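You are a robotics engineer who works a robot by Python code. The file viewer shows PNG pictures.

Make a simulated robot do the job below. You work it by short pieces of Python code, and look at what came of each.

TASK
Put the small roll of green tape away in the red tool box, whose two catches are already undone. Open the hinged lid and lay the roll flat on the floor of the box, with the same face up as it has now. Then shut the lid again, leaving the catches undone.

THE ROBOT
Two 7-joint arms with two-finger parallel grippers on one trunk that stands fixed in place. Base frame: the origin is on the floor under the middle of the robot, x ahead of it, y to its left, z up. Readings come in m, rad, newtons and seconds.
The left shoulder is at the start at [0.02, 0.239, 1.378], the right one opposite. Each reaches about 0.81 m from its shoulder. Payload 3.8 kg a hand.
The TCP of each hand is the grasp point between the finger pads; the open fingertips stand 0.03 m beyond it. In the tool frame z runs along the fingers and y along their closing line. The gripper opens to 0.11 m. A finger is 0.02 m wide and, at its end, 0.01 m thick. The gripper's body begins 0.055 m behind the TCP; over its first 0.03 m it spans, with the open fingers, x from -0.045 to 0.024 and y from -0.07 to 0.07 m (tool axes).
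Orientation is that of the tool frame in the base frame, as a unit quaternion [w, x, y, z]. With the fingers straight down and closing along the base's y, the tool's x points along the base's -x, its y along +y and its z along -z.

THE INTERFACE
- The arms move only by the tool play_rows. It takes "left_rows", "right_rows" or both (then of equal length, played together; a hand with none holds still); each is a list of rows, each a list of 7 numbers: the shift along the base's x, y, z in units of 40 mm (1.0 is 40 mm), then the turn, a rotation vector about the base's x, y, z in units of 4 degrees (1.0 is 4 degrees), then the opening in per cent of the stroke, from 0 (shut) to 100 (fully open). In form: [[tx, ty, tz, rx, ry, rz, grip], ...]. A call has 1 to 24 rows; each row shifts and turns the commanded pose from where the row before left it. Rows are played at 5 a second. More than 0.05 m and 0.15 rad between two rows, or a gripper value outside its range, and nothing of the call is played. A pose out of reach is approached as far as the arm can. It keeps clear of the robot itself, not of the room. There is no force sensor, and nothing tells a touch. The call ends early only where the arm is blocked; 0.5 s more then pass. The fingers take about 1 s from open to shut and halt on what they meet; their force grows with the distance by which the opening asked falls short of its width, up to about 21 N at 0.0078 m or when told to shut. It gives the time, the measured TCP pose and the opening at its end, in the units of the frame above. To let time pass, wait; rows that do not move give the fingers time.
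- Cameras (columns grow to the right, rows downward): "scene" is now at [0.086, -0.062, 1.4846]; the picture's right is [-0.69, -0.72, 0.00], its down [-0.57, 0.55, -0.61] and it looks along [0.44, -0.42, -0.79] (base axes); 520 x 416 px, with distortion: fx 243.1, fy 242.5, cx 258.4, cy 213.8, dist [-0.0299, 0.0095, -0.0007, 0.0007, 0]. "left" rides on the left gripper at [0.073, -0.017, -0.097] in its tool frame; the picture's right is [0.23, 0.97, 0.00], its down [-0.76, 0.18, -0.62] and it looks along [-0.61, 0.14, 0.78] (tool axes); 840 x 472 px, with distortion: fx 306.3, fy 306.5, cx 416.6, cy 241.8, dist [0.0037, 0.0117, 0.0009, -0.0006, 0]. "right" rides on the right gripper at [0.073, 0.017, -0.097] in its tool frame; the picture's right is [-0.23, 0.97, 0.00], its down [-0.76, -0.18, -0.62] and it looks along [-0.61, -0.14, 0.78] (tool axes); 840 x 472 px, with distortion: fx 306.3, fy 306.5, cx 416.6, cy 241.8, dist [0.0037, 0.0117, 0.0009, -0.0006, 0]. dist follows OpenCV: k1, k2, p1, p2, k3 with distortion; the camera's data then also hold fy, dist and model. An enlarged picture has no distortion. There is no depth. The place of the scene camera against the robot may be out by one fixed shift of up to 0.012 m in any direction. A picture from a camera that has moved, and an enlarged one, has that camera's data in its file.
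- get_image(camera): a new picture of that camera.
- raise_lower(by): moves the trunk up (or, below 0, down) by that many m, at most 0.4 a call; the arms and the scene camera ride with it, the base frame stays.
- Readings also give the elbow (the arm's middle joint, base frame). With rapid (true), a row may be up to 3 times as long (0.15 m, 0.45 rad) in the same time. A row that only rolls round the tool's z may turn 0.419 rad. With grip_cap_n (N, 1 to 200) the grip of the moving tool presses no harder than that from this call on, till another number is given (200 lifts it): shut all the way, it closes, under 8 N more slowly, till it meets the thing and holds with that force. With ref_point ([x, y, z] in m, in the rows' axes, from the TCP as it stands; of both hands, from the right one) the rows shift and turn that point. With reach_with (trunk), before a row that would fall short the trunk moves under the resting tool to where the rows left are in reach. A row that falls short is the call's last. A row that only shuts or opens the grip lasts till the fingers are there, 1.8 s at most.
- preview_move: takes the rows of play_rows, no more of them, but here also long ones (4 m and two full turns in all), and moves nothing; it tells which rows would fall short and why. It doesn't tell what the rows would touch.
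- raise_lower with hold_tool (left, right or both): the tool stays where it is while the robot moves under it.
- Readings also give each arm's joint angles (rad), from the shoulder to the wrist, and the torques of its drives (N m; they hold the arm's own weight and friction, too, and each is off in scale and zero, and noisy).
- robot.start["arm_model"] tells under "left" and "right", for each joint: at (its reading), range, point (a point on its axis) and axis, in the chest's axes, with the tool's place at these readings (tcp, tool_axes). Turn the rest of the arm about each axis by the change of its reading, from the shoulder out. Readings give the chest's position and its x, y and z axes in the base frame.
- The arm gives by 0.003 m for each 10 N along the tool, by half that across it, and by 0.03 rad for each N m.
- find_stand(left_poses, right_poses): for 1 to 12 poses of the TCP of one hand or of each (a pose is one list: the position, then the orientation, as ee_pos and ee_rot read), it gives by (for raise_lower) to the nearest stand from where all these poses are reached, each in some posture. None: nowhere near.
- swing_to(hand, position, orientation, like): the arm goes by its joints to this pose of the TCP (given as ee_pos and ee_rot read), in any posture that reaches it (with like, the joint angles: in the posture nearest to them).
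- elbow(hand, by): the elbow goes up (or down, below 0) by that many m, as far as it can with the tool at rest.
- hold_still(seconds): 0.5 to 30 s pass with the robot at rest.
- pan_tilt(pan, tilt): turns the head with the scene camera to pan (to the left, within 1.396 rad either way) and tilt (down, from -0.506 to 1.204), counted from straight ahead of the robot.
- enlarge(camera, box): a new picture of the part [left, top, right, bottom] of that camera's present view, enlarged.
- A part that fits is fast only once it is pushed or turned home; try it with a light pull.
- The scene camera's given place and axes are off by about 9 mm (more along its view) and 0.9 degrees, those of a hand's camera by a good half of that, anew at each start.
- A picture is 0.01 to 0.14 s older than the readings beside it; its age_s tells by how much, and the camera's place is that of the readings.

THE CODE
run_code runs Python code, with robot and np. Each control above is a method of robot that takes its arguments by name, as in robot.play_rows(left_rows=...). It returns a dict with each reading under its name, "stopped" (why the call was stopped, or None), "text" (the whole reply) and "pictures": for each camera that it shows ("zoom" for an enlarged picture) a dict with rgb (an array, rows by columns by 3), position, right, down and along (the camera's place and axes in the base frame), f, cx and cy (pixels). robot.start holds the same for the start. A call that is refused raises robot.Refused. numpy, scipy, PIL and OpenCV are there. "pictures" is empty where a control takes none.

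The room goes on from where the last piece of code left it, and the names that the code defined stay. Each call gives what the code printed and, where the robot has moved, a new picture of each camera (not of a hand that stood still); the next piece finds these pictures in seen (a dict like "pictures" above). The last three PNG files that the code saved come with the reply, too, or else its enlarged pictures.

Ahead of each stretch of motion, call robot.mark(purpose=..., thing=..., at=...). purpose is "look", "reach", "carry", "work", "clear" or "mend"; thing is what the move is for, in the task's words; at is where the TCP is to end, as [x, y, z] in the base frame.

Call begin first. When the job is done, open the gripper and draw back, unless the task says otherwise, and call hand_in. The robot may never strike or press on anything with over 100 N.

Request:
begin()

```text
The code runs in /workdir/runs/start0.
time: 0.0
left_ee_pos: [0.3544, -0.0429, 1.3611]
left_ee_rot: [0.0, 0.0, 1.0, 0.0]
left_gripper_width: 0.1102
left_joint angles: [1.909, 0.12, -1.414, 1.625, -1.218, 1.74, -1.58]
left_joint torques: [15.07, 2.55, 5.58, -1.11, 0.03, 0.03, 0.02]
left_elbow: [0.3224, 0.2512, 1.4881]
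right_ee_pos: [0.2868, -0.3657, 1.319]
right_ee_rot: [0.0, 0.002, 1.0, -0.001]
right_gripper_width: 0.1101
right_joint angles: [-0.106, 1.805, 0.459, 2.243, -1.169, 1.689, -2.379]
right_joint torques: [6.02, 8.86, 4.53, -1.27, -0.14, -0.21, -0.1]
right_elbow: [0.0568, -0.5481, 1.465]
trunk travel left (down, up): [-0.475, 0.095]
chest position: [-0.0013, 0.0002, 1.3792]
chest axes: [[1.0, 0.0, 0.0], [0.0, 1.0, 0.0], [0.0, 0.0, 1.0]]
head pan, tilt: [-0.761, 0.915]
at 0 s; pictures: scene, right, left
```

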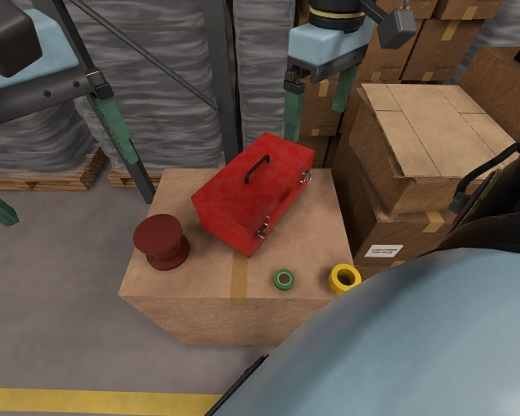

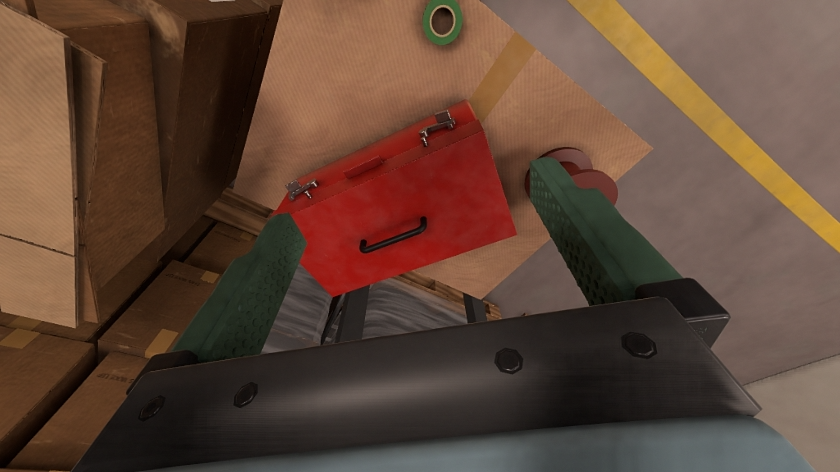

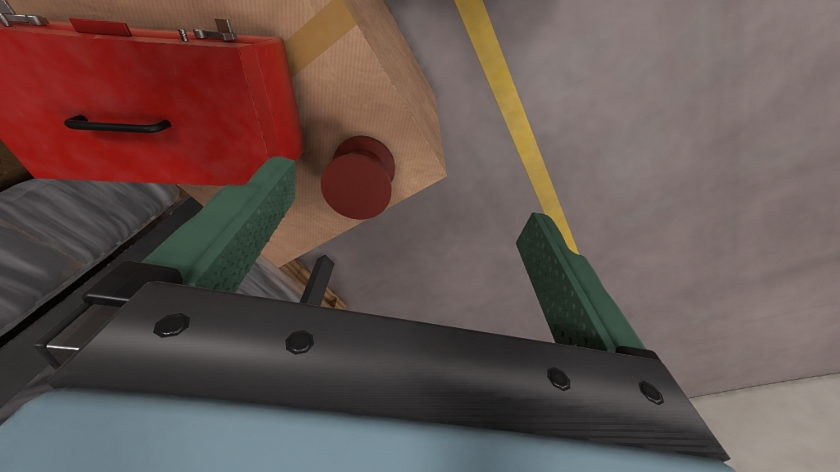

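```python
import numpy as np, json, cv2
from PIL import Image
S=robot.start
print(S.keys())
for k,v in S['pictures'].items():
    print(k,{a:(b if a!='rgb' else b.shape) for a,b in v.items()})
print(S['arm_model'])
print(S['text'])
z1=robot.enlarge(camera='scene',box=[170,110,370,310])
z2=robot.enlarge(camera='right',box=[260,80,540,300])
z3=robot.enlarge(camera='left',box=[0,0,320,200])
print(z1['text'])
```

```text
dict_keys(['stopped', 'text', 'time', 'left_ee_pos', 'left_ee_rot', 'left_gripper_width', 'left_joint angles', 'left_joint torques', 'left_elbow', 'right_ee_pos', 'right_ee_rot', 'right_gripper_width', 'right_joint angles', 'right_joint torques', 'right_elbow', 'trunk travel left (down, up)', 'chest position', 'chest axes', 'head pan, tilt', 'pictures', 'arm_model'])
scene {'position': array([ 0.086 , -0.062 ,  1.4846]), 'right': array([-0.6901, -0.7237,  0.    ]), 'down': array([-0.5735,  0.5469, -0.61  ]), 'along': array([ 0.4415, -0.421 , -0.7924]), 'f': 243.1, 'cx': 258.4, 'cy': 213.8, 'fy': 242.5, 'dist': array([-0.0299,  0.0095, -0.0007,  0.0007,  0.    ]), 'model': 'radial', 'age_s': 0.042, 'rgb': (416, 520, 3)}
right {'position': array([ 0.2147, -0.3494,  1.4176]), 'right': array([ 2.279e-01,  9.737e-01, -3.000e-04]), 'down': array([ 0.7614, -0.178 ,  0.6234]), 'along': array([ 0.6069, -0.1423, -0.7819]), 'f': 306.3, 'cx': 416.6, 'cy': 241.8, 'fy': 306.5, 'dist': array([ 0.0037,  0.0117,  0.0009, -0.0006,  0.    ]), 'model': 'radial', 'age_s': 0.039, 'rgb': (472, 840, 3)}
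left {'position': array([ 0.2825, -0.0606,  1.458 ]), 'right': array([-2.276e-01,  9.737e-01,  4.000e-04]), 'down': array([0.7625, 0.178 , 0.6222]), 'along': array([ 0.6058,  0.1419, -0.7829]), 'f': 306.3, 'cx': 416.6, 'cy': 241.8, 'fy': 306.5, 'dist': array([ 0.0037,  0.0117,  0.0009, -0.0006,  0.    ]), 'model': 'radial', 'age_s': 0.031, 'rgb': (472, 840, 3)}
{'left': {'at': [1.90991, 0.12095, -1.41424, 1.62455, -1.21894, 1.73992, -1.58022], 'range': [[-1.15192, 2.96706], [-0.40143, 2.56563], [-2.56563, 2.56563], [0.03491, 2.51327], [-2.86234, 2.86234], [-2.00713, 2.00713], [-3.00197, 3.00197]], 'point': [[0.02, 0.1698, 0.0], [0.02, 0.2388, 0.0], [0.1105, 0.2505, 0.0319], [0.3236, 0.2487, 0.112], [0.3523, 0.1569, 0.1381], [0.3544, -0.0426, 0.1722], [0.3544, -0.0426, 0.1172]], 'axis': [[0.0, -1.0, 0.0], [-0.3326, 0.0, 0.9431], [-0.9362, -0.1207, -0.3302], [0.3463, -0.1547, -0.9253], [-0.0102, 0.9856, -0.1686], [0.9999, 0.0103, 0.0001], [-0.0001, 0.0003, 1.0]], 'slides': [False, False, False, False, False, False, False], 'tcp': [0.3544, -0.0427, -0.0178], 'tool_axes': [[-1.0, -0.0009, -0.0001], [-0.0009, 1.0, -0.0003], [0.0001, -0.0003, -1.0]]}, 'right': {'at': [-0.10594, 1.80415, 0.45937, 2.24205, -1.16972, 1.68965, -2.37836], 'range': [[-1.15192, 2.96706], [-0.40143, 2.56563], [-2.56563, 2.56563], [0.03491, 2.51327], [-2.86234, 2.86234], [-2.00713, 2.00713], [-3.00197, 3.00197]], 'point': [[0.02, -0.1698, 0.0], [0.02, -0.2388, 0.0], [0.0224, -0.3329, 0.0222], [0.0556, -0.5494, 0.084], [0.1418, -0.5048, 0.1068], [0.2872, -0.3661, 0.1308], [0.2872, -0.3661, 0.0758]], 'axis': [[0.0, -1.0, 0.0], [-0.9944, 0.0, 0.1058], [0.0245, -0.9729, 0.23], [-0.3486, 0.2073, 0.9141], [0.7185, 0.6853, 0.1186], [-0.6902, 0.7236, -0.0002], [0.0002, -0.0001, -1.0]], 'slides': [False, False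, False, False, False, False, False], 'tcp': [0.2873, -0.3662, -0.0592], 'tool_axes': [[-1.0, 0.0014, -0.0002], [0.0014, 1.0, -0.0001], [0.0002, -0.0001, -1.0]]}}
time: 0.0
left_ee_pos: [0.3544, -0.0429, 1.3611]
left_ee_rot: [0.0, 0.0, 1.0, 0.0]
left_gripper_width: 0.1102
left_joint angles: [1.909, 0.12, -1.414, 1.625, -1.218, 1.74, -1.58]
left_joint torques: [15.07, 2.55, 5.58, -1.11, 0.03, 0.03, 0.02]
left_elbow: [0.3224, 0.2512, 1.4881]
right_ee_pos: [0.2868, -0.3657, 1.319]
right_ee_rot: [0.0, 0.002, 1.0, -0.001]
right_gripper_width: 0.1101
right_joint angles: [-0.106, 1.805, 0.459, 2.243, -1.169, 1.689, -2.379]
right_joint torques: [6.02, 8.86, 4.53, -1.27, -0.14, -0.21, -0.1]
right_elbow: [0.0568, -0.5481, 1.465]
trunk travel left (down, up): [-0.475, 0.095]
chest position: [-0.0013, 0.0002, 1.3792]
chest axes: [[1.0, 0.0, 0.0], [0.0, 1.0, 0.0], [0.0, 0.0, 1.0]]
head pan, tilt: [-0.761, 0.915]
2.06 times; it has an f, cx and cy of its own
at 0 s; pictures: 002_zoom.png, 003_zoom.png, 004_zoom.png
```

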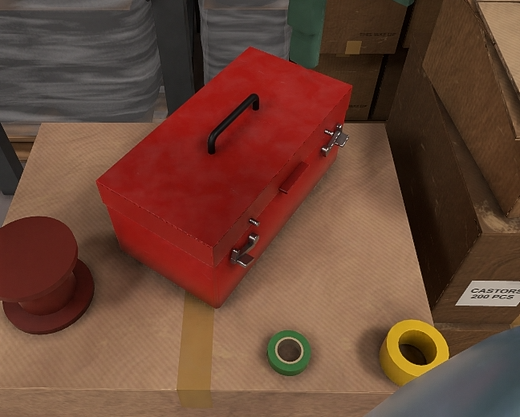

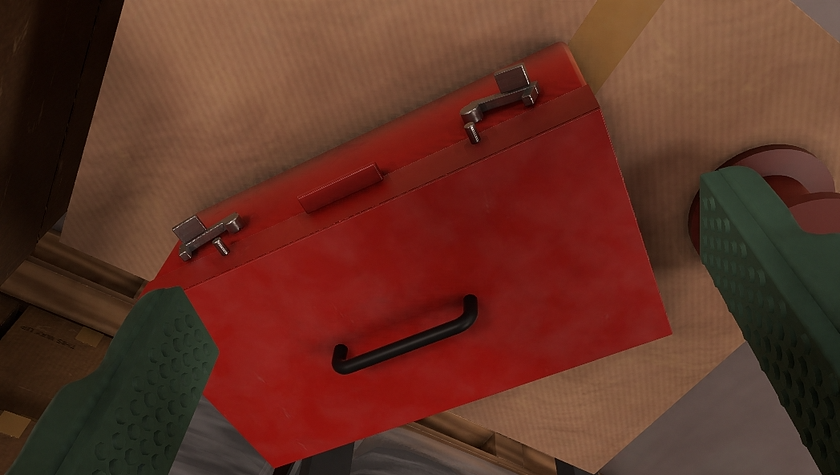

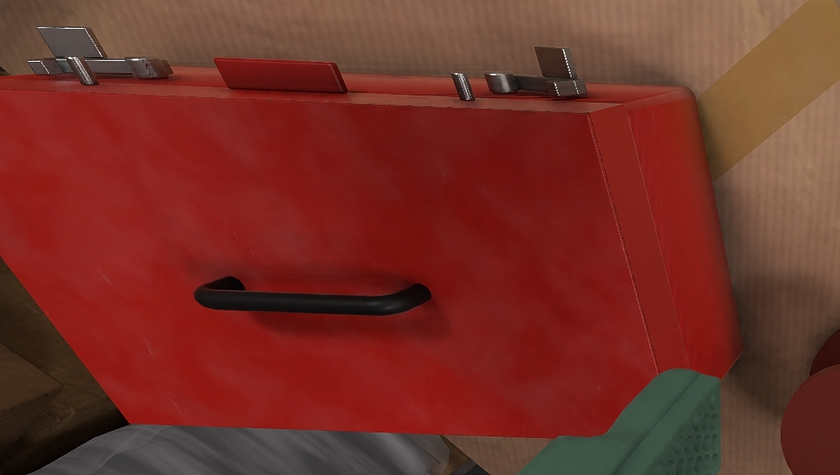

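```python
def ray(p,u,v):
    f=p['f']; fy=p.get('fy',f)
    if p.get('dist') is not None and np.any(p['dist']):
        K=np.array([[f,0,p['cx']],[0,fy,p['cy']],[0,0,1]])
        x,y=cv2.undistortPoints(np.array([[[u,v]]],float),K,np.array(p['dist']))[0,0]
    else:
        x,y=(u-p['cx'])/f,(v-p['cy'])/fy
    d=x*np.array(p['right'])+y*np.array(p['down'])+np.array(p['along'])
    return np.array(p['position']),d/np.linalg.norm(d)
def tri(*obs):
    A=np.zeros((3,3));b=np.zeros(3);R=[]
    for p,u,v in obs:
        o,d=ray(p,u,v);M=np.eye(3)-np.outer(d,d);A+=M;b+=M@o;R.append((o,M))
    X=np.linalg.solve(A,b)
    return X,[round(float(np.linalg.norm(M@(X-o))),4) for o,M in R]
def onz(p,u,v,z):
    o,d=ray(p,u,v);return o+d*(z-o[2])/d[2]
def proj(p,X):
    X=np.array(X,float)-p['position'];x=X@p['right'];y=X@p['down'];z=X@p['along']
    x/=z;y/=z
    if p.get('dist') is not None:
        k1,k2,p1,p2,k3=p['dist'];r2=x*x+y*y;s=1+k1*r2+k2*r2*r2
        x,y=x*s+2*p1*x*y+p2*(r2+2*x*x),y*s+p1*(r2+2*y*y)+2*p2*x*y
    return np.array([p['cx']+p['f']*x,p['cy']+p.get('fy',p['f'])*y])
np.set_printoptions(precision=4,suppress=True)
Z1,Z2,Z3=[z['pictures']['zoom'] for z in (z1,z2,z3)]
print({a:b for a,b in Z1.items() if a!='rgb'})
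print('near',tri((Z1,214,245),(Z2,600,108),(Z3,588,113)))
print('near RL',tri((Z2,600,108),(Z3,588,113)))
print('left',tri((Z1,97,180),(Z2,671,334)))
print('far',tri((Z1,250,46),(Z2,273,467),(Z3,130,423)))
print('far RL',tri((Z2,273,467),(Z3,130,423)))
print('tab1',tri((Z2,376,163),(Z3,335,63)))
print('tab2',tri((Z2,298,198),(Z3,214,58)))
z4=robot.enlarge(camera='scene',box=[245,160,335,250])
z5=robot.enlarge(camera='right',box=[380,0,520,80])
z6=robot.enlarge(camera='right',box=[280,90,480,210])
```

```text
{'position': array([ 0.086 , -0.062 ,  1.4846]), 'right': array([-0.6901, -0.7237,  0.    ]), 'down': array([-0.5735,  0.5469, -0.61  ]), 'along': array([ 0.4415, -0.421 , -0.7924]), 'f': 501.0, 'cx': 235.8, 'cy': 216.3, 'age_s': 0.042}
near (array([ 0.3868, -0.2919,  0.9454]), [0.0144, 0.0077, 0.0082])
near RL (array([ 0.3909, -0.2877,  0.9551]), [0.0022, 0.0022])
left (array([ 0.583 , -0.2484,  0.9542]), [0.0141, 0.0141])
far (array([ 0.6931, -0.6681,  0.9323]), [0.017, 0.0101, 0.0079])
far RL (array([ 0.6879, -0.6573,  0.9505]), [0.0004, 0.0004])
tab1 (array([ 0.4114, -0.4617,  0.9045]), [0.0007, 0.0007])
tab2 (array([ 0.4261, -0.5351,  0.9034]), [0.0005, 0.0005])
at 0 s; pictures: 005_zoom.png, 006_zoom.png, 007_zoom.png
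```

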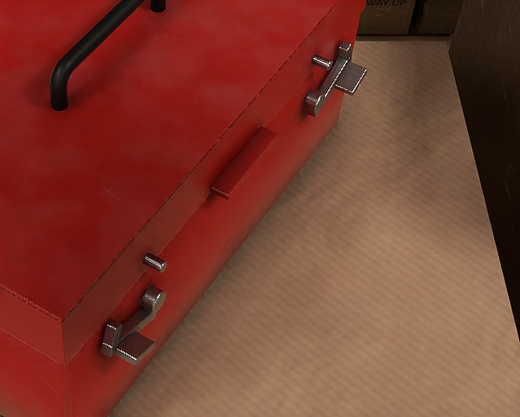

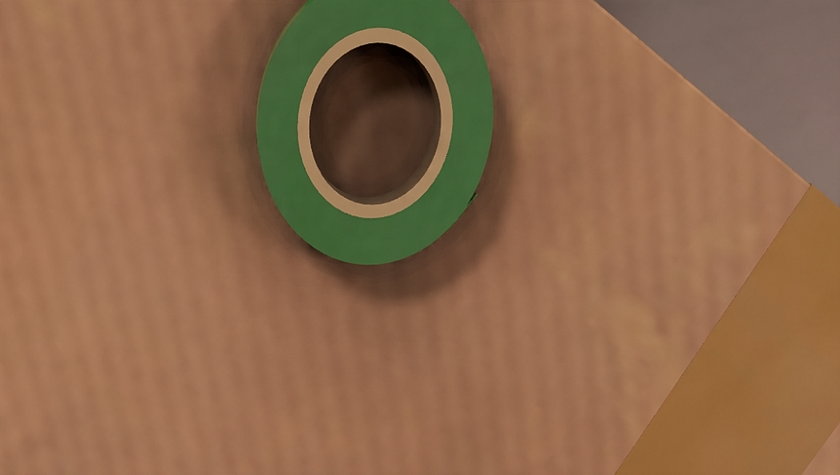

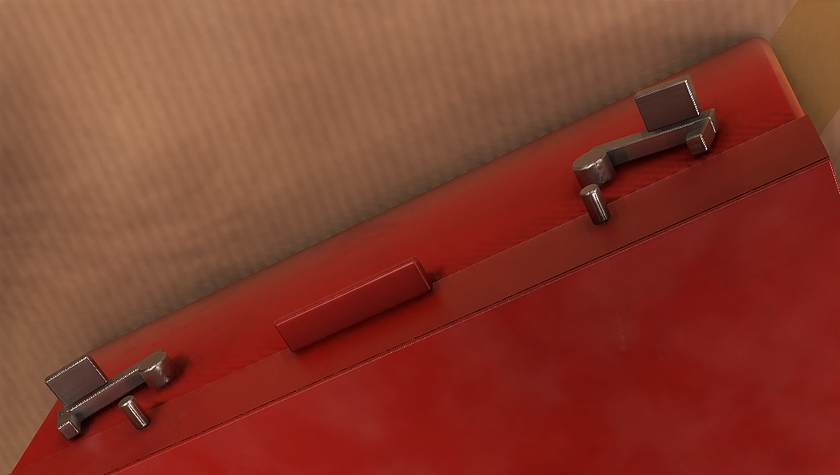

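```python
Z4,Z5,Z6=[z['pictures']['zoom'] for z in (z4,z5,z6)]
Z7=robot.enlarge(camera='scene',box=[110,160,270,300])['pictures']['zoom']
Z8=robot.enlarge(camera='left',box=[240,110,520,290])['pictures']['zoom']
Z9=robot.enlarge(camera='right',box=[450,120,690,320])['pictures']['zoom']
```

```text
at 0 s; pictures: 008_zoom.png, 009_zoom.png, 010_zoom.png
```

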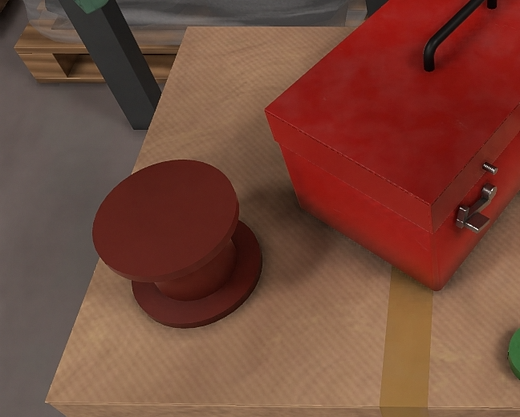

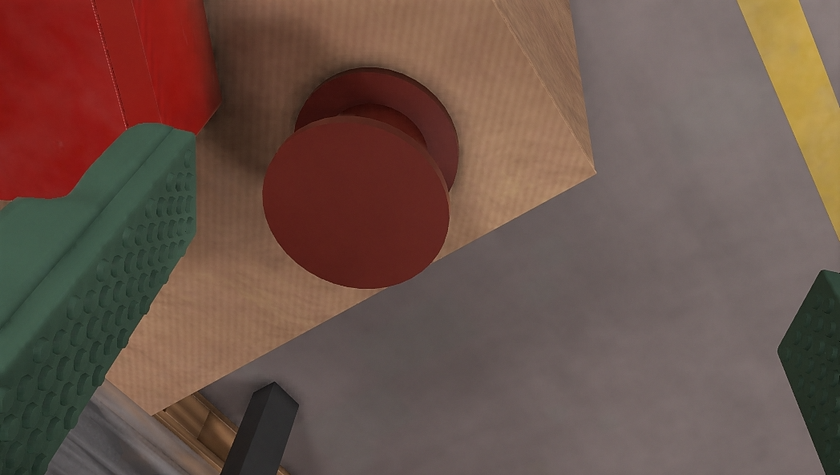

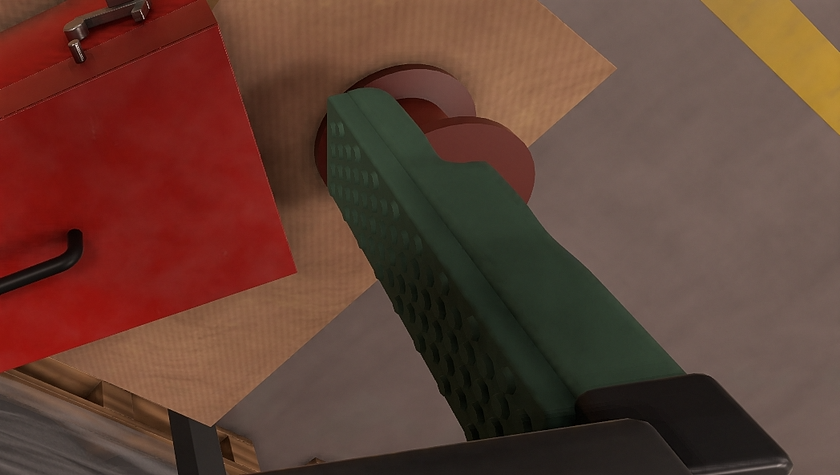

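```python
Z10=robot.enlarge(camera='scene',box=[255,240,375,320])['pictures']['zoom']
Z11=robot.enlarge(camera='scene',box=[250,70,370,190])['pictures']['zoom']
Z12=robot.enlarge(camera='right',box=[200,150,440,310])['pictures']['zoom']
```

```text
at 0 s; pictures: 011_zoom.png, 012_zoom.png, 013_zoom.png
```

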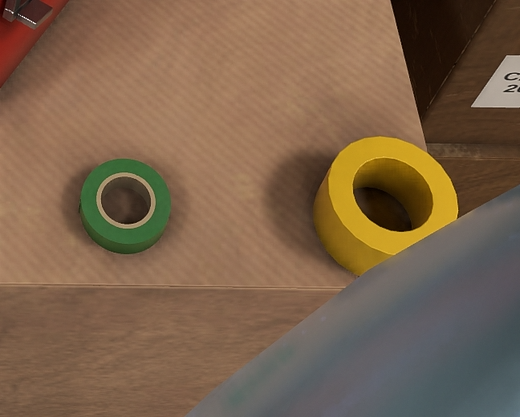

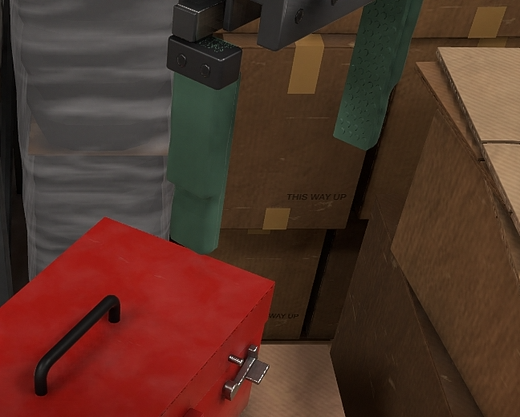

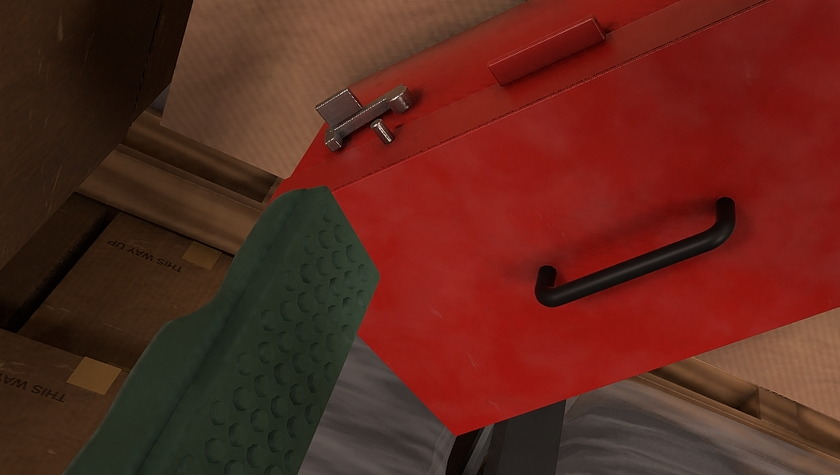

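```python
from scipy.optimize import least_squares
from scipy.spatial.transform import Rotation as Rot
def corr(p,c):
    q=dict(p);R=Rot.from_rotvec(c[3:]).as_matrix()
    q['position']=np.array(p['position'])+c[:3]
    for k in('right','down','along'): q[k]=R@np.array(p[k])
    return q
obs={
'N':[('s',Z7,432,204),('s',Z4,63,320),('r',Z6,830,160),('r',Z9,217,24),('l',Z3,588,113)],
'Nb':[('s',Z7,432,232),('s',Z4,64,364),('r',Z6,807,115),('l',Z3,625,103)],
'L':[('s',Z7,265,109),('r',Z9,297,272)],
'F':[('s',Z11,105,217),('r',Z12,456,435),('l',Z3,130,423)],
'R':[('s',Z11,274,281)],
'C1':[('s',Z7,47,402),('l',Z8,596,173),('r',Z9,616,68)],
'C2':[('s',Z7,187,27),('l',Z8,152,415),('r',Z9,214,427)],
'tape':[('s',Z10,126,200),('r',Z5,375,123)],
'spool':[('s',Z7,166,216),('l',Z8,356,203)],
'tabN':[('s',Z4,226,195),('r',Z6,416,259),('l',Z3,335,63)],
'tabF':[('s',Z4,277,133),('r',Z6,275,323),('l',Z3,214,58)],
'pinN':[('s',Z4,162,266),('r',Z6,590,190),('l',Z3,458,75)],
'pinF':[('s',Z4,328,65),('r',Z6,127,403),('l',Z3,73,59)],
'hN':[('s',Z4,59,106),('r',Z12,724,205),('l',Z3,422,291)],
'hF':[('s',Z11,114,318),('r',Z12,547,271),('l',Z3,232,283)],
}
names=list(obs)
X0=[]
for n in names:
    o=obs[n]
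    X0.append(tri(*[a[1:] for a in o])[0] if len(set(a[0] for a in o))>1 else onz(*o[0][1:],0.95))
ci={'s':0,'r':1,'l':2}
sig=np.array([[.009]*3+[.011]*3,[.003]*3+[.006]*3,[.003]*3+[.006]*3])
rt=np.array(S['right_ee_pos'])
def res(x):
    C=x[:18].reshape(3,6);P=dict(zip(names,x[18:].reshape(-1,3)));r=list((C/sig).ravel())
    for n in names:
        for c,p,u,v in obs[n]:
            s=max(1.5,0.4*p['f']/(243 if c=='s' else 306))
            if n in('spool','hN','hF'): s*=2.5
            r+=list((proj(corr(p,C[ci[c]]),P[n])-[u,v])/s)
    for a,b in(('N','L'),('N','F'),('N','R'),('C1','C2'),('tabN','tabF'),('pinN','pinF'),('hN','hF'),('hN','N')): r.append((P[a][2]-P[b][2])/0.001)
    r+=list((P['N']+P['F']-P['L']-P['R'])[:2]/0.001)
    r.append((P['L']-P['N'])@(P['R']-P['N'])/0.37/0.001)
    r+=list((P['N']-P['Nb'])[:2]/0.001)
    r+=list((proj(corr(Z11,C[0]),rt+[0,0.06,-0.03])-[196,247])/6)
    r+=list((proj(corr(Z11,C[0]),rt+[0,-0.06,-0.03])-[356,142])/6)
    return np.array(r)
sol=least_squares(res,np.r_[np.zeros(18),np.array(X0).ravel()],loss='soft_l1')
C=sol.x[:18].reshape(3,6);P=dict(zip(names,sol.x[18:].reshape(-1,3)))
print(C);print(sol.cost,np.abs(sol.fun).max())
cov=np.linalg.inv(sol.jac.T@sol.jac);sd=np.sqrt(np.diag(cov))[18:].reshape(-1,3)
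for n,s in zip(names,sd): print(n,P[n],s)
print(np.round(sol.fun,1))
print(np.linalg.norm(P['L']-P['N']),np.linalg.norm(P['R']-P['N']))
```

```text
[[ 0.0095  0.0062  0.0242  0.0035 -0.0122 -0.0063]
 [ 0.0014  0.001  -0.0035  0.0042 -0.0066 -0.0014]
 [-0.0004  0.0002  0.0001 -0.0096  0.0087  0.0057]]
14.099648690648927 2.6838198125850767
N [ 0.3871 -0.2869  0.9688] [0.0044 0.0032 0.0082]
Nb [ 0.387  -0.2867  0.9191] [0.0046 0.0033 0.0091]
L [ 0.5925 -0.245   0.9688] [0.0078 0.0031 0.0083]
F [ 0.6733 -0.6411  0.9684] [0.0096 0.0089 0.0083]
R [ 0.468  -0.6831  0.9689] [0.0064 0.0096 0.0083]
C1 [0.5773 0.0797 0.7902] [0.0094 0.0066 0.0148]
C2 [ 0.9785 -0.3177  0.7903] [0.0189 0.0057 0.0148]
tape [ 0.2592 -0.3125  0.8097] [0.004  0.0039 0.0119]
spool [ 0.5845 -0.1118  0.9227] [0.0167 0.0046 0.0247]
tabN [ 0.4057 -0.4541  0.9256] [0.0051 0.0055 0.0092]
tabF [ 0.4194 -0.5232  0.9258] [0.0054 0.0067 0.0092]
pinN [ 0.3917 -0.3766  0.9324] [0.0048 0.0043 0.0091]
pinF [ 0.4378 -0.6     0.9322] [0.0058 0.0081 0.0092]
hN [ 0.5183 -0.4049  0.9688] [0.0067 0.005  0.0082]
hF [ 0.542  -0.5249  0.9688] [0.0073 0.0069 0.0083]
[ 1.1  0.7  2.7  0.3 -1.1 -0.6  0.5  0.3 -1.2  0.7 -1.1 -0.2 -0.1  0.1
  0.  -1.6  1.4  0.9 -1.  -0.1 -0.8 -0.8 -0.6 -1.   0.2 -0.  -0.   0.1
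  0.6  0.6  0.6  0.1  0.2  0.2 -0.2  0.5 -0.2 -0.1  0.  -0.2 -0.5 -0.2
  0.2  0.1 -0.4 -0.2 -0.   0.3 -0.2 -0.4  0.1 -0.9  0.2  0.4 -0.4  0.
  0.3 -0.1 -0.8  0.   0.3  0.1  0.1  0.1  0.4 -0.3  0.4  0.   0.5  0.9
  0.5 -0.1 -1.1  0.6  0.6  0.8 -0.1  0.2  0.1  0.2  0.1 -0.2 -0.2  0.5
  1.  -0.8 -0.1 -0.9  0.2 -0.1 -0.  -0.1  0.2 -0.4  0.2 -0.2 -0.   0.1
  0.2  0.2 -0.2  0.1  0.2  0.1 -0.   0.3 -0.1 -0.1 -0.2  0.2 -0.1  0.
 -0.   0.1  0.   0.  -0.1 -0.3 -0.1 -0.5  0.4]
0.2096352816372002 0.40439539937799196
at 0 s; pictures: none, as the robot has not moved
```

```python
Z13=robot.enlarge(camera='scene',box=[320,40,520,280])['pictures']['zoom']
Z14=robot.enlarge(camera='right',box=[0,0,300,400])['pictures']['zoom']
```

```text
at 0 s; pictures: 014_zoom.png, 015_zoom.png
```

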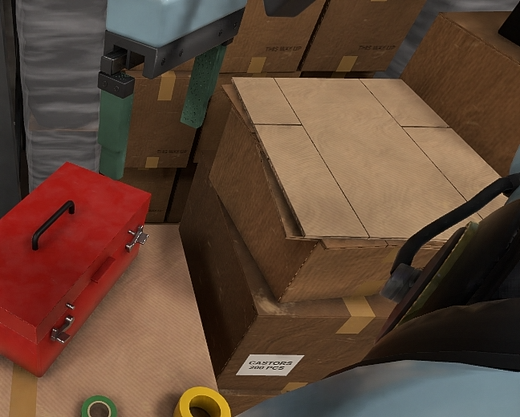

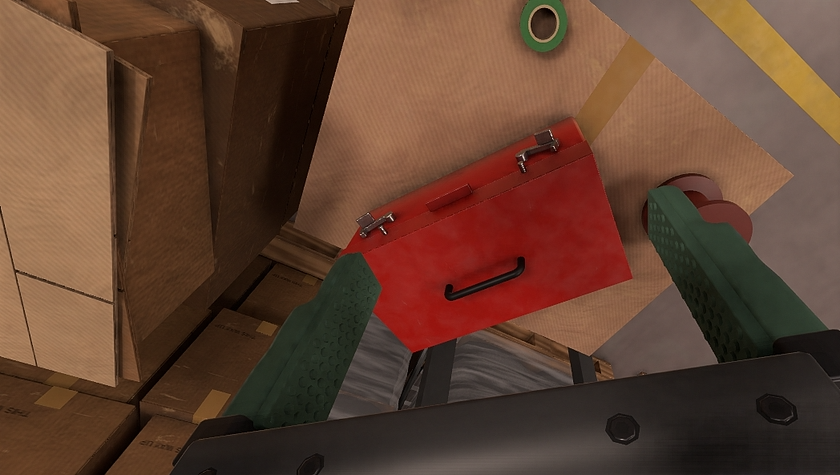

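```python
cs=lambda p:corr(p,C[0]); cr=lambda p:corr(p,C[1]); cl=lambda p:corr(p,C[2])
print('far top',tri((cs(Z13),231,77),(cr(Z14),115,387)))
print('seam',tri((cs(Z13),254,124),(cr(Z14),113,303)))
print('near top',tri((cs(Z13),306,236),(cr(Z14),109,50)))
print('near flap',tri((cs(Z13),287,236),(cr(Z14),151,78)))
print('lower corner',tri((cs(Z13),259,316),(cr(Z14),243,29)))
print('C3',tri((cs(Z13),180,224),(cr(Z14),296,228)))
for uv in[(399,78),(505,200),(410,240)]: print(onz(cs(Z13),*uv,1.14))
for z in(0.79,0.84,0.85): print('yellow',onz(cs(Z10),393,195,z))
print('edge',onz(cs(Z10),0,285,.79),onz(cs(Z10),340,289,.79),onz(cs(Z10),425,145,.79))
# green roll size
for uv in[(257,115),(493,115),(370,264)]: print(onz(cr(Z5),*uv,0.81))
for uv in[(80,205),(171,200),(125,158),(126,243)]: print(onz(cs(Z10),*uv,0.81))
print(onz(cs(Z10),126,254,0.79))
AM=S['arm_model']['right']
def fk(q,chest=np.array([-0.0013,0.0002,1.3792]),AM=AM):
    R=np.eye(3);t=np.zeros(3);pts=[]
    for i in range(7):
        p=np.array(AM['point'][i]);a=np.array(AM['axis'][i]);a=a/np.linalg.norm(a)
        pts.append(R@p+t+chest)
        Ri=Rot.from_rotvec(a*(q[i]-AM['at'][i])).as_matrix()
        t=t+R@(p-Ri@p);R=R@Ri
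    return R@np.array(AM['tcp'])+t+chest,R@np.array(AM['tool_axes']).T,np.array(pts)
print(fk(S['right_joint angles']))
```

```text
far top (array([ 0.5841, -1.152 ,  1.0197]), [0.0002, 0.0002])
seam (array([ 0.4148, -0.9573,  1.0339]), [0.0003, 0.0003])
near top (array([ 0.1743, -0.6979,  1.0349]), [0.0005, 0.0005])
near flap (array([ 0.1994, -0.6923,  1.0218]), [0.0012, 0.0012])
lower corner (array([ 0.1706, -0.7161,  0.797 ]), [0.0005, 0.0005])
C3 (array([ 0.4517, -0.8137,  0.8176]), [0.0047, 0.0047])
[ 0.234  -1.1031  1.14  ]
[-0.0012 -0.8175  1.14  ]
[ 0.0617 -0.6416  1.14  ]
yellow [ 0.1322 -0.4605  0.79  ]
yellow [ 0.1296 -0.4324  0.84  ]
yellow [ 0.1291 -0.4267  0.85  ]
edge [ 0.2833 -0.2121  0.79  ] [ 0.1192 -0.3769  0.79  ] [ 0.1377 -0.5111  0.79  ]
[ 0.2502 -0.3429  0.81  ]
[ 0.2646 -0.2816  0.81  ]
[ 0.2903 -0.3196  0.81  ]
[ 0.2795 -0.2865  0.81  ]
[ 0.2375 -0.3349  0.81  ]
[ 0.2814 -0.3353  0.81  ]
[ 0.2387 -0.2894  0.81  ]
[ 0.2375 -0.2902  0.79  ]
(array([ 0.2858, -0.3657,  1.3199]), array([[-1.    , -0.0002, -0.0004],
       [-0.0002,  1.    , -0.0003],
       [ 0.0004, -0.0003, -1.    ]]), array([[ 0.0187, -0.1696,  1.3792],
       [ 0.0187, -0.2386,  1.3792],
       [ 0.0211, -0.3327,  1.4015],
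       [ 0.0543, -0.5491,  1.4635],
       [ 0.1405, -0.5044,  1.4861],
       [ 0.2858, -0.3656,  1.5099],
       [ 0.2858, -0.3656,  1.4549]]))
at 0 s; pictures: none, as the robot has not moved
```

```python
w=P['L']-P['N'];w[2]=0;D=np.linalg.norm(w);w/=D;u=np.array([w[1],-w[0],0]);ez=np.array([0,0,1.])
H=(P['L']+P['F'])/2;H[2]=0.919;HT=0.05
print(w,u,D,H)
def Rt(al,be=0):
    a=np.radians(al);z=w*np.cos(a)-ez*np.sin(a);x=-u;y=np.cross(z,x)
    R=np.c_[x,y,z]
    return R@Rot.from_rotvec([0,-np.radians(be),0]).as_matrix()
def lidpt(th,d,n,uu=0):
    t=np.radians(th);dd=w*np.cos(t)-ez*np.sin(t);nn=w*np.sin(t)+ez*np.cos(t)
    return H+d*dd+n*nn+uu*u
def quat(R):
    q=Rot.from_matrix(R).as_quat();return [q[3],q[0],q[1],q[2]]
def Rq(q): return Rot.from_quat([q[1],q[2],q[3],q[0]]).as_matrix()
rng=np.array(AM['range'])
def ik(p,R,q0,cz):
    ch=np.array([-0.0013,0.0002,cz])
    def f(q):
        t,Rr,_=fk(q,ch);return np.r_[(t-p)*100,Rot.from_matrix(Rr@R.T).as_rotvec()*30,(q-q0)*0.03]
    s=least_squares(f,np.clip(q0,rng[:,0]+.06,rng[:,1]-.06),bounds=(rng[:,0]+.05,rng[:,1]-.05));return s.x,np.linalg.norm(s.fun[:6])/100,fk(s.x,ch)[2]
for cz in(1.26,1.22):
    q=np.array(S['right_joint angles'])
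    print('cz',cz)
    for th,al,be,s in[(0,90,0,0),(0,60,0,0),(0,25,0,0),(20,30,0,.03),(45,42,0,.045),(70,55,5,.045),(90,62,15,.045),(105,62,20,.045),(115,55,25,.045)]:
        R=Rt(al,be);p=lidpt(th,-D,0)+R[:,1]*0.028+R[:,2]*(s-0.03)
        q,e,pts=ik(p,R,q,cz);print(th,al,p,np.round(q,2),round(e,4),'elb',pts[3],'wr',np.linalg.norm(pts[5]-pts[1]).round(3))
    for p in([0.259,-0.3125,0.823],[0.52,-0.42,0.83]):
        q,e,pts=ik(np.array(p),Rt(90),q,cz);print(p,np.round(q,2),round(e,4),'elb',pts[3],np.linalg.norm(pts[5]-pts[1]).round(3))
```

```text
[0.9798 0.1999 0.    ] [ 0.1999 -0.9798  0.    ] 0.20963527629510897 [ 0.6329 -0.443   0.919 ]
cz 1.26
0 90 [ 0.4549 -0.4793  0.949 ] [-1.1   2.3   0.28  1.4  -0.93  0.8  -1.69] 0.0 elb [ 0.2289 -0.4732  1.3346] wr 0.513
0 60 [ 0.4366 -0.4831  0.959 ] [-0.79  2.16 -0.11  1.77 -1.02  0.07 -1.7 ] 0.0 elb [ 0.1651 -0.5082  1.3635] wr 0.44
0 25 [ 0.4125 -0.488   0.9571] [-0.94  1.43  0.27  1.83 -1.52 -0.19 -1.89] 0.0 elb [ 0.0063 -0.559   1.2155] wr 0.425
20 30 [ 0.4536 -0.4796  1.0149] [-0.56  1.33  0.26  1.87 -1.98  0.3  -1.44] 0.0 elb [ 0.0061 -0.5535  1.1861] wr 0.415
45 42 [ 0.5169 -0.4667  1.078 ] [-0.75  1.84  0.41  1.74 -1.62  0.36 -1.33] 0.0 elb [ 0.104  -0.5466  1.3116] wr 0.445
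70 55 [ 0.5938 -0.4523  1.1198] [-0.95  2.2   0.62  1.39 -1.28  0.64 -1.45] 0.0 elb [ 0.1987 -0.489   1.3584] wr 0.515
90 62 [ 0.6646 -0.4405  1.129 ] [-1.1   2.52  0.62  1.01 -1.17  0.77 -1.45] 0.0071 elb [ 0.2716 -0.4136  1.361 ] wr 0.571
105 62 [ 0.7178 -0.4309  1.1222] [-1.1   2.52  0.64  1.07 -1.38  0.73 -1.28] 0.0569 elb [ 0.2717 -0.4131  1.3616] wr 0.564
115 55 [ 0.7511 -0.4254  1.1139] [-1.1   2.52  0.62  1.13 -1.62  0.62 -1.  ] 0.0795 elb [ 0.2716 -0.4136  1.3611] wr 0.555
[0.259, -0.3125, 0.823] [-1.1   2.48 -0.    2.24 -2.37  0.37  0.03] 0.0576 elb [ 0.2583 -0.4376  1.3482] 0.324
[0.52, -0.42, 0.83] [-1.1   2.52  0.09  1.56 -0.78  0.43 -1.61] 0.1127 elb [ 0.2665 -0.4253  1.3525] 0.482
cz 1.22
0 90 [ 0.4549 -0.4793  0.949 ] [-1.04  2.18  0.44  1.44 -1.12  0.97 -1.6 ] 0.0 elb [ 0.2007 -0.4955  1.2954] wr 0.505
0 60 [ 0.4366 -0.4831  0.959 ] [-0.87  1.66  0.51  1.81 -1.68  0.69 -1.41] 0.0 elb [ 0.0695 -0.5582  1.2292] wr 0.429
0 25 [ 0.4125 -0.488   0.9571] [-0.89  1.25  0.48  1.92 -1.86  0.11 -1.64] 0.0 elb [-0.0345 -0.5487  1.1438] wr 0.406
20 30 [ 0.4536 -0.4796  1.0149] [-0.79  1.38  0.56  1.93 -1.92  0.35 -1.42] 0.0 elb [ 0.0029 -0.5579  1.1693] wr 0.402
45 42 [ 0.5169 -0.4667  1.078 ] [-0.79  1.75  0.64  1.76 -1.61  0.56 -1.39] 0.0 elb [ 0.0897 -0.5523  1.2566] wr 0.442
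70 55 [ 0.5938 -0.4523  1.1198] [-0.95  2.16  0.77  1.37 -1.33  0.79 -1.46] 0.0 elb [ 0.1905 -0.4951  1.3173] wr 0.517
90 62 [ 0.6646 -0.4405  1.129 ] [-1.1   2.52  0.74  0.93 -1.2   0.9  -1.51] 0.001 elb [ 0.272  -0.4114  1.3237] wr 0.581
105 62 [ 0.7178 -0.4309  1.1222] [-1.1   2.52  0.75  1.   -1.39  0.83 -1.34] 0.0497 elb [ 0.2721 -0.4112  1.324 ] wr 0.572
115 55 [ 0.7511 -0.4254  1.1139] [-1.1   2.52  0.71  1.07 -1.59  0.7  -1.1 ] 0.07 elb [ 0.272  -0.4119  1.3231] wr 0.564
[0.259, -0.3125, 0.823] [-1.1   2.52  0.03  2.27 -2.35  0.41  0.07] 0.0205 elb [ 0.2656 -0.4267  1.3119] 0.317
[0.52, -0.42, 0.83] [-1.1   2.52  0.13  1.51 -0.76  0.51 -1.63] 0.0823 elb [ 0.267  -0.4243  1.3129] 0.493
at 0 s; pictures: none, as the robot has not moved
```

```python
mid=rng.mean(1);half=(rng[:,1]-rng[:,0])/2
def ik2(p,R,q0,cz,wm=0.3):
    ch=np.array([-0.0013,0.0002,cz])
    def f(q):
        t,Rr,_=fk(q,ch);return np.r_[(t-p)*100,Rot.from_matrix(Rr@R.T).as_rotvec()*30,(q-q0)*0.05,wm*0.3*((q-mid)/half)**3]
    s=least_squares(f,np.clip(q0,rng[:,0]+.06,rng[:,1]-.06),bounds=(rng[:,0]+.05,rng[:,1]-.05));return s.x,np.linalg.norm(s.fun[:6])/100,fk(s.x,ch)[2]
for cz in(1.28,1.22):
  for seed in([0.2,0.8,-0.5,1.8,-1,0.5,-1.5],[0.2,0.8,-0.5,1.8,1,-0.5,1.5]):
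    q=np.array(seed)
    print('cz',cz)
    for th,al,be,s in[(0,25,0,0),(20,30,0,.03),(45,42,0,.045),(70,55,5,.045),(90,60,15,.045),(105,58,20,.045),(115,50,25,.045)]:
        R=Rt(al,be);p=lidpt(th,-D,0)+R[:,1]*0.028+R[:,2]*(s-0.03)
        q,e,pts=ik2(p,R,q,cz);print(th,al,p,np.round(q,2),round(e,4),'elb',pts[3],'wr',np.linalg.norm(pts[5]-pts[1]).round(3))
    for p in([0.45,-0.4,1.05],[0.259,-0.3125,0.823],[0.52,-0.40,0.83]):
        q,e,pts=ik2(np.array(p),Rt(90),q,cz);print(p,np.round(q,2),round(e,4),'elb',pts[3],np.linalg.norm(pts[5]-pts[1]).round(3))
```

```text
cz 1.28
0 25 [ 0.4125 -0.488   0.9571] [-0.53  0.97  0.25  1.78 -1.6   0.28 -2.18] 0.0 elb [-0.045  -0.509   1.1139] wr 0.436
20 30 [ 0.4536 -0.4796  1.0149] [-0.34  1.04  0.24  1.84 -1.94  0.53 -1.74] 0.0 elb [-0.0062 -0.5208  1.1234] wr 0.423
45 42 [ 0.5169 -0.4667  1.078 ] [ 0.28  1.14 -0.15  1.73 -1.97  0.94 -1.56] 0.0 elb [ 0.086  -0.529   1.1538] wr 0.448
70 55 [ 0.5938 -0.4523  1.1198] [ 0.99  0.96 -0.66  1.39 -2.08  1.29 -1.53] 0.0 elb [ 0.1995 -0.4916  1.1899] wr 0.514
90 60 [ 0.6645 -0.4405  1.1301] [ 1.37  0.75 -1.12  1.   -2.14  1.24 -1.49] 0.0 elb [ 0.2707 -0.4385  1.2432] wr 0.573
105 58 [ 0.7177 -0.431   1.1244] [ 1.51  0.51 -1.38  0.57 -2.05  1.04 -1.54] 0.0 elb [ 0.3135 -0.3719  1.2676] wr 0.611
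115 50 [ 0.7506 -0.4255  1.1166] [ 1.51  0.35 -1.52  0.29 -1.99  0.79 -1.51] 0.0 elb [ 0.3312 -0.3216  1.263 ] wr 0.622
[0.45, -0.4, 1.05] [ 1.52  1.15 -1.63  1.66 -1.6   1.47 -1.26] 0.0 elb [ 0.178  -0.5202  1.2708] 0.462
[0.259, -0.3125, 0.823] [ 0.82  1.18 -1.67  2.07 -2.28  1.06 -0.67] 0.0 elb [ 0.1261 -0.5255  1.1753] 0.367
[0.52, -0.4, 0.83] [ 1.04  0.69 -1.44  0.87 -1.75  1.15 -1.58] 0.0 elb [ 0.2504 -0.4217  1.1474] 0.587
cz 1.28
0 25 [ 0.4125 -0.488   0.9571] [-0.64  1.26  0.09  1.78  1.11  0.05  1.62] 0.0 elb [-0.0147 -0.5465  1.1859] wr 0.436
20 30 [ 0.4536 -0.4796  1.0149] [-0.45  1.27  0.15  1.84  1.17 -0.31  1.63] 0.0 elb [ 0.005  -0.5477  1.1846] wr 0.423
45 42 [ 0.5169 -0.4667  1.078 ] [ 0.29  1.16 -0.17  1.73  1.18 -0.92  1.59] 0.0 elb [ 0.0854 -0.5315  1.1593] wr 0.448
70 55 [ 0.5938 -0.4523  1.1198] [ 0.94  0.91 -0.55  1.39  1.   -1.34  1.58] 0.0 elb [ 0.2029 -0.4839  1.1766] wr 0.514
90 60 [ 0.6645 -0.4405  1.1301] [ 1.24  0.68 -0.8   1.    0.79 -1.34  1.57] 0.0 elb [ 0.2756 -0.4243  1.2144] wr 0.573
105 58 [ 0.7177 -0.431   1.1244] [ 1.38  0.46 -0.88  0.57  0.7  -1.14  1.51] 0.0 elb [ 0.3158 -0.3617  1.243 ] wr 0.611
115 50 [ 0.7506 -0.4255  1.1166] [ 1.43  0.32 -0.9   0.29  0.62 -0.86  1.56] 0.0 elb [ 0.3313 -0.3186  1.2543] wr 0.622
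[0.45, -0.4, 1.05] [ 1.27  1.13 -1.29  1.66  1.45 -1.58  1.88] 0.0 elb [ 0.1757 -0.5188  1.2396] 0.462
[0.259, -0.3125, 0.823] [ 0.54  1.17 -1.35  2.08  0.84 -1.14  2.39] 0.0 elb [ 0.1027 -0.5247  1.154 ] 0.367
[0.52, -0.4, 0.83] [ 0.93  0.67 -1.18  0.87  1.21 -1.24  1.53] 0.0 elb [ 0.2417 -0.4173  1.1279] 0.587
cz 1.22
0 25 [ 0.4125 -0.488   0.9571] [-0.5   0.87  0.47  1.92 -1.8   0.55 -2.  ] 0.0 elb [-0.0538 -0.4931  1.0335] wr 0.406
20 30 [ 0.4536 -0.4796  1.0149] [-0.31  1.04  0.39  1.93 -1.94  0.73 -1.69] 0.0 elb [-0.003  -0.5216  1.0643] wr 0.402
45 42 [ 0.5169 -0.4667  1.078 ] [ 0.4   1.15 -0.11  1.76 -1.94  1.1  -1.54] 0.0 elb [ 0.0983 -0.5317  1.108 ] wr 0.442
70 55 [ 0.5938 -0.4523  1.1198] [ 1.14  0.96 -0.69  1.37 -2.04  1.4  -1.54] 0.0 elb [ 0.2112 -0.4913  1.1576] wr 0.517
90 60 [ 0.6645 -0.4405  1.1301] [ 1.51  0.74 -1.16  0.96 -2.09  1.32 -1.52] 0.0 elb [ 0.2759 -0.4351  1.216 ] wr 0.577
105 58 [ 0.7177 -0.431   1.1244] [ 1.62  0.49 -1.4   0.53 -2.    1.12 -1.6 ] 0.0 elb [ 0.3159 -0.3654  1.2397] wr 0.614
115 50 [ 0.7506 -0.4255  1.1166] [ 1.61  0.35 -1.52  0.3  -1.96  0.89 -1.55] 0.0 elb [ 0.331  -0.3228  1.2339] wr 0.622
[0.45, -0.4, 1.05] [ 1.69  1.15 -1.67  1.67 -1.52  1.58 -1.26] 0.0 elb [ 0.1766 -0.5208  1.236 ] 0.461
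[0.259, -0.3125, 0.823] [ 0.99  1.27 -1.72  2.23 -2.18  1.15 -0.67] 0.0 elb [ 0.1185 -0.5384  1.1494] 0.326
[0.52, -0.4, 0.83] [ 1.16  0.8  -1.5   1.07 -1.72  1.23 -1.49] 0.0 elb [ 0.2439 -0.45    1.1233] 0.563
cz 1.22
0 25 [ 0.4125 -0.488   0.9571] [-0.4   0.73  0.51  1.92  1.29 -0.71  1.07] 0.0 elb [-0.047  -0.4648  0.9979] wr 0.406
20 30 [ 0.4536 -0.4796  1.0149] [-0.19  0.87  0.43  1.93  1.15 -0.91  1.35] 0.0 elb [ 0.0082 -0.4923  1.0192] wr 0.402
45 42 [ 0.5169 -0.4667  1.078 ] [ 0.39  1.03  0.01  1.76  1.13 -1.22  1.54] 0.0 elb [ 0.1087 -0.5153  1.0781] wr 0.442
70 55 [ 0.5938 -0.4523  1.1198] [ 1.06  0.88 -0.5   1.37  0.98 -1.49  1.55] 0.0 elb [ 0.2202 -0.4775  1.1356] wr 0.517
90 60 [ 0.6645 -0.4405  1.1301] [ 1.36  0.66 -0.8   0.97  0.81 -1.44  1.53] 0.0 elb [ 0.2845 -0.4201  1.1854] wr 0.577
105 58 [ 0.7177 -0.431   1.1244] [ 1.5   0.44 -0.89  0.53  0.72 -1.22  1.47] 0.0 elb [ 0.3202 -0.3565  1.2178] wr 0.614
115 50 [ 0.7506 -0.4255  1.1166] [ 1.53  0.33 -0.92  0.3   0.65 -0.96  1.52] 0.0 elb [ 0.332  -0.3198  1.2247] wr 0.622
[0.45, -0.4, 1.05] [ 1.46  1.14 -1.37  1.67  1.54 -1.68  1.89] 0.0 elb [ 0.178  -0.5202  1.2088] 0.461
[0.259, -0.3125, 0.823] [ 0.77  1.28 -1.47  2.23  0.95 -1.21  2.43] 0.0 elb [ 0.1056 -0.5385  1.1346] 0.326
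[0.52, -0.4, 0.83] [ 1.06  0.79 -1.31  1.07  1.31 -1.31  1.64] 0.0 elb [ 0.2375 -0.4478  1.1053] 0.563
at 0 s; pictures: none, as the robot has not moved
```

```python
robot.mark(purpose='reach',thing='hinged lid of the red tool box',at=[0.287,-0.366,1.20])
r=robot.raise_lower(by=-0.12)
print(r['text'])
ST1=r
```

```text
time: 2.0
left_ee_pos: [0.3544, -0.0432, 1.241]
left_ee_rot: [0.0, 0.0, 1.0, 0.0]
left_gripper_width: 0.1102
left_joint angles: [1.913, 0.12, -1.412, 1.621, -1.216, 1.744, -1.581]
left_joint torques: [14.7, 2.67, 5.12, -1.19, -0.06, -0.1, 0.03]
left_elbow: [0.3224, 0.2483, 1.368]
right_ee_pos: [0.2876, -0.3665, 1.1994]
right_ee_rot: [0.001, 0.002, 1.0, -0.001]
right_gripper_width: 0.1101
right_joint angles: [-0.105, 1.806, 0.461, 2.241, -1.166, 1.691, -2.379]
right_joint torques: [6.3, 9.05, 4.53, -1.33, -0.21, -0.28, -0.1]
right_elbow: [0.0558, -0.5492, 1.3402]
trunk travel left (down, up): [-0.355, 0.215]
chest position: [0.0005, 0.0014, 1.2581]
chest axes: [[1.0, 0.0, 0.0001], [0.0, 1.0, -0.0001], [-0.0001, 0.0001, 1.0]]
head pan, tilt: [-0.761, 0.915]
at 2 s; pictures: scene, right, left
```

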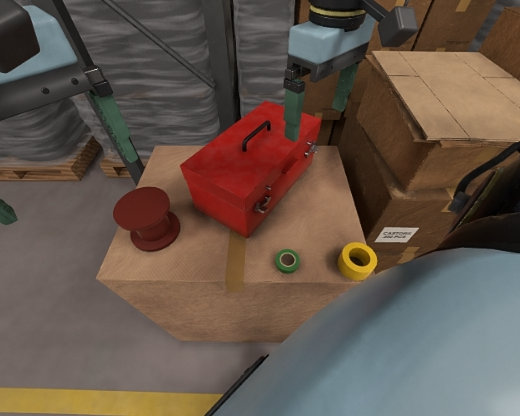

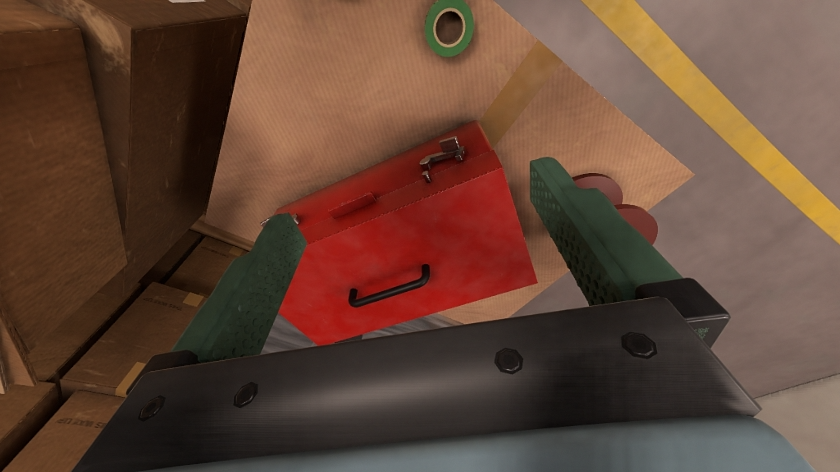

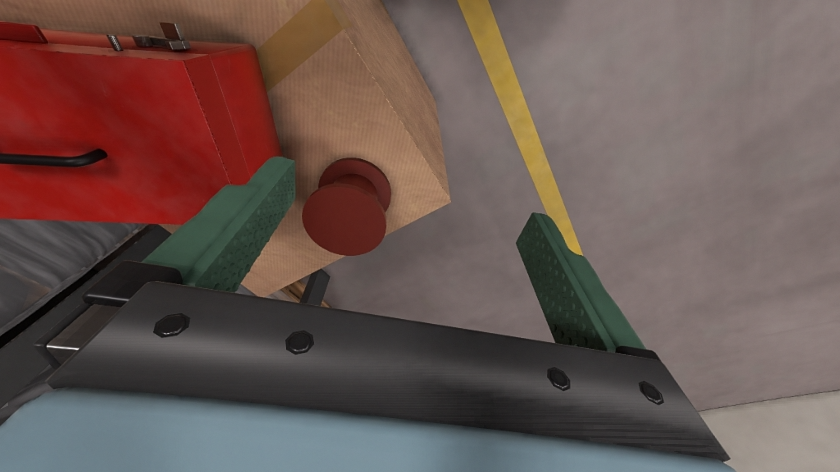

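```python
def zoom(c,b): return robot.enlarge(camera=c,box=b)['pictures']['zoom']
Y1=zoom('right',[310,110,550,300])
Y2=zoom('scene',[170,90,330,240])
Y3=zoom('left',[0,0,280,160])
```

```text
at 2 s; pictures: 018_zoom.png, 019_zoom.png, 020_zoom.png
```

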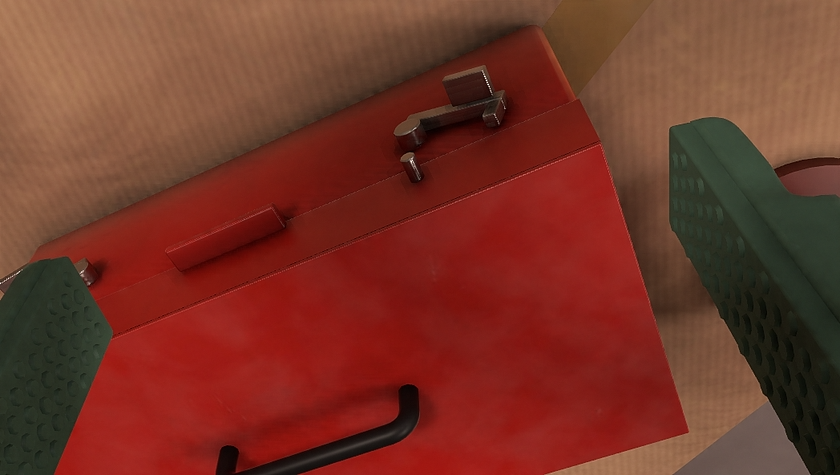

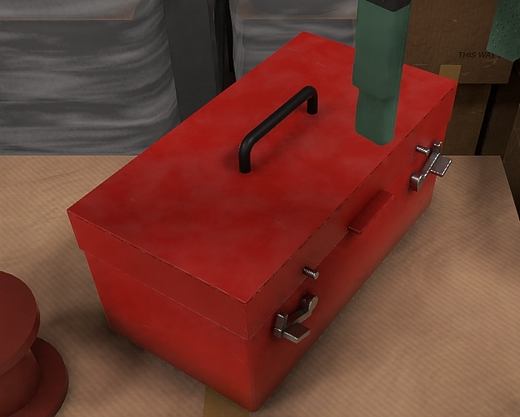

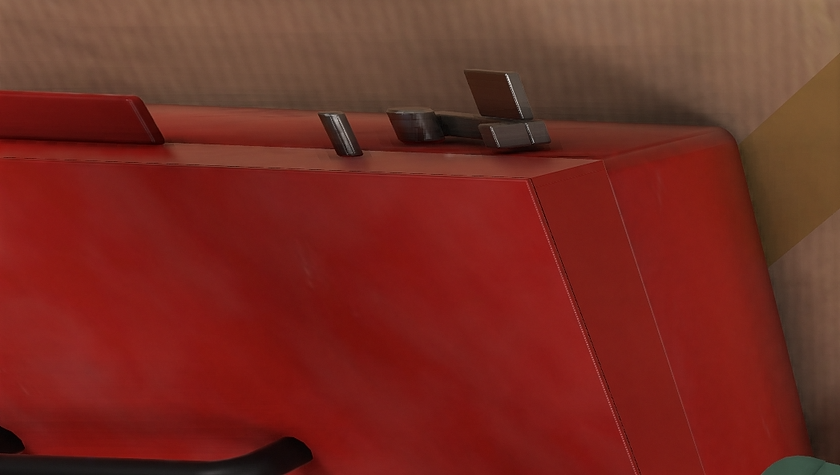

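```python
Y4=zoom('right',[390,0,710,200])
Y5=zoom('scene',[85,140,315,300])
Y6=zoom('left',[230,140,480,310])
```

```text
at 2 s; pictures: 021_zoom.png, 022_zoom.png, 023_zoom.png
```

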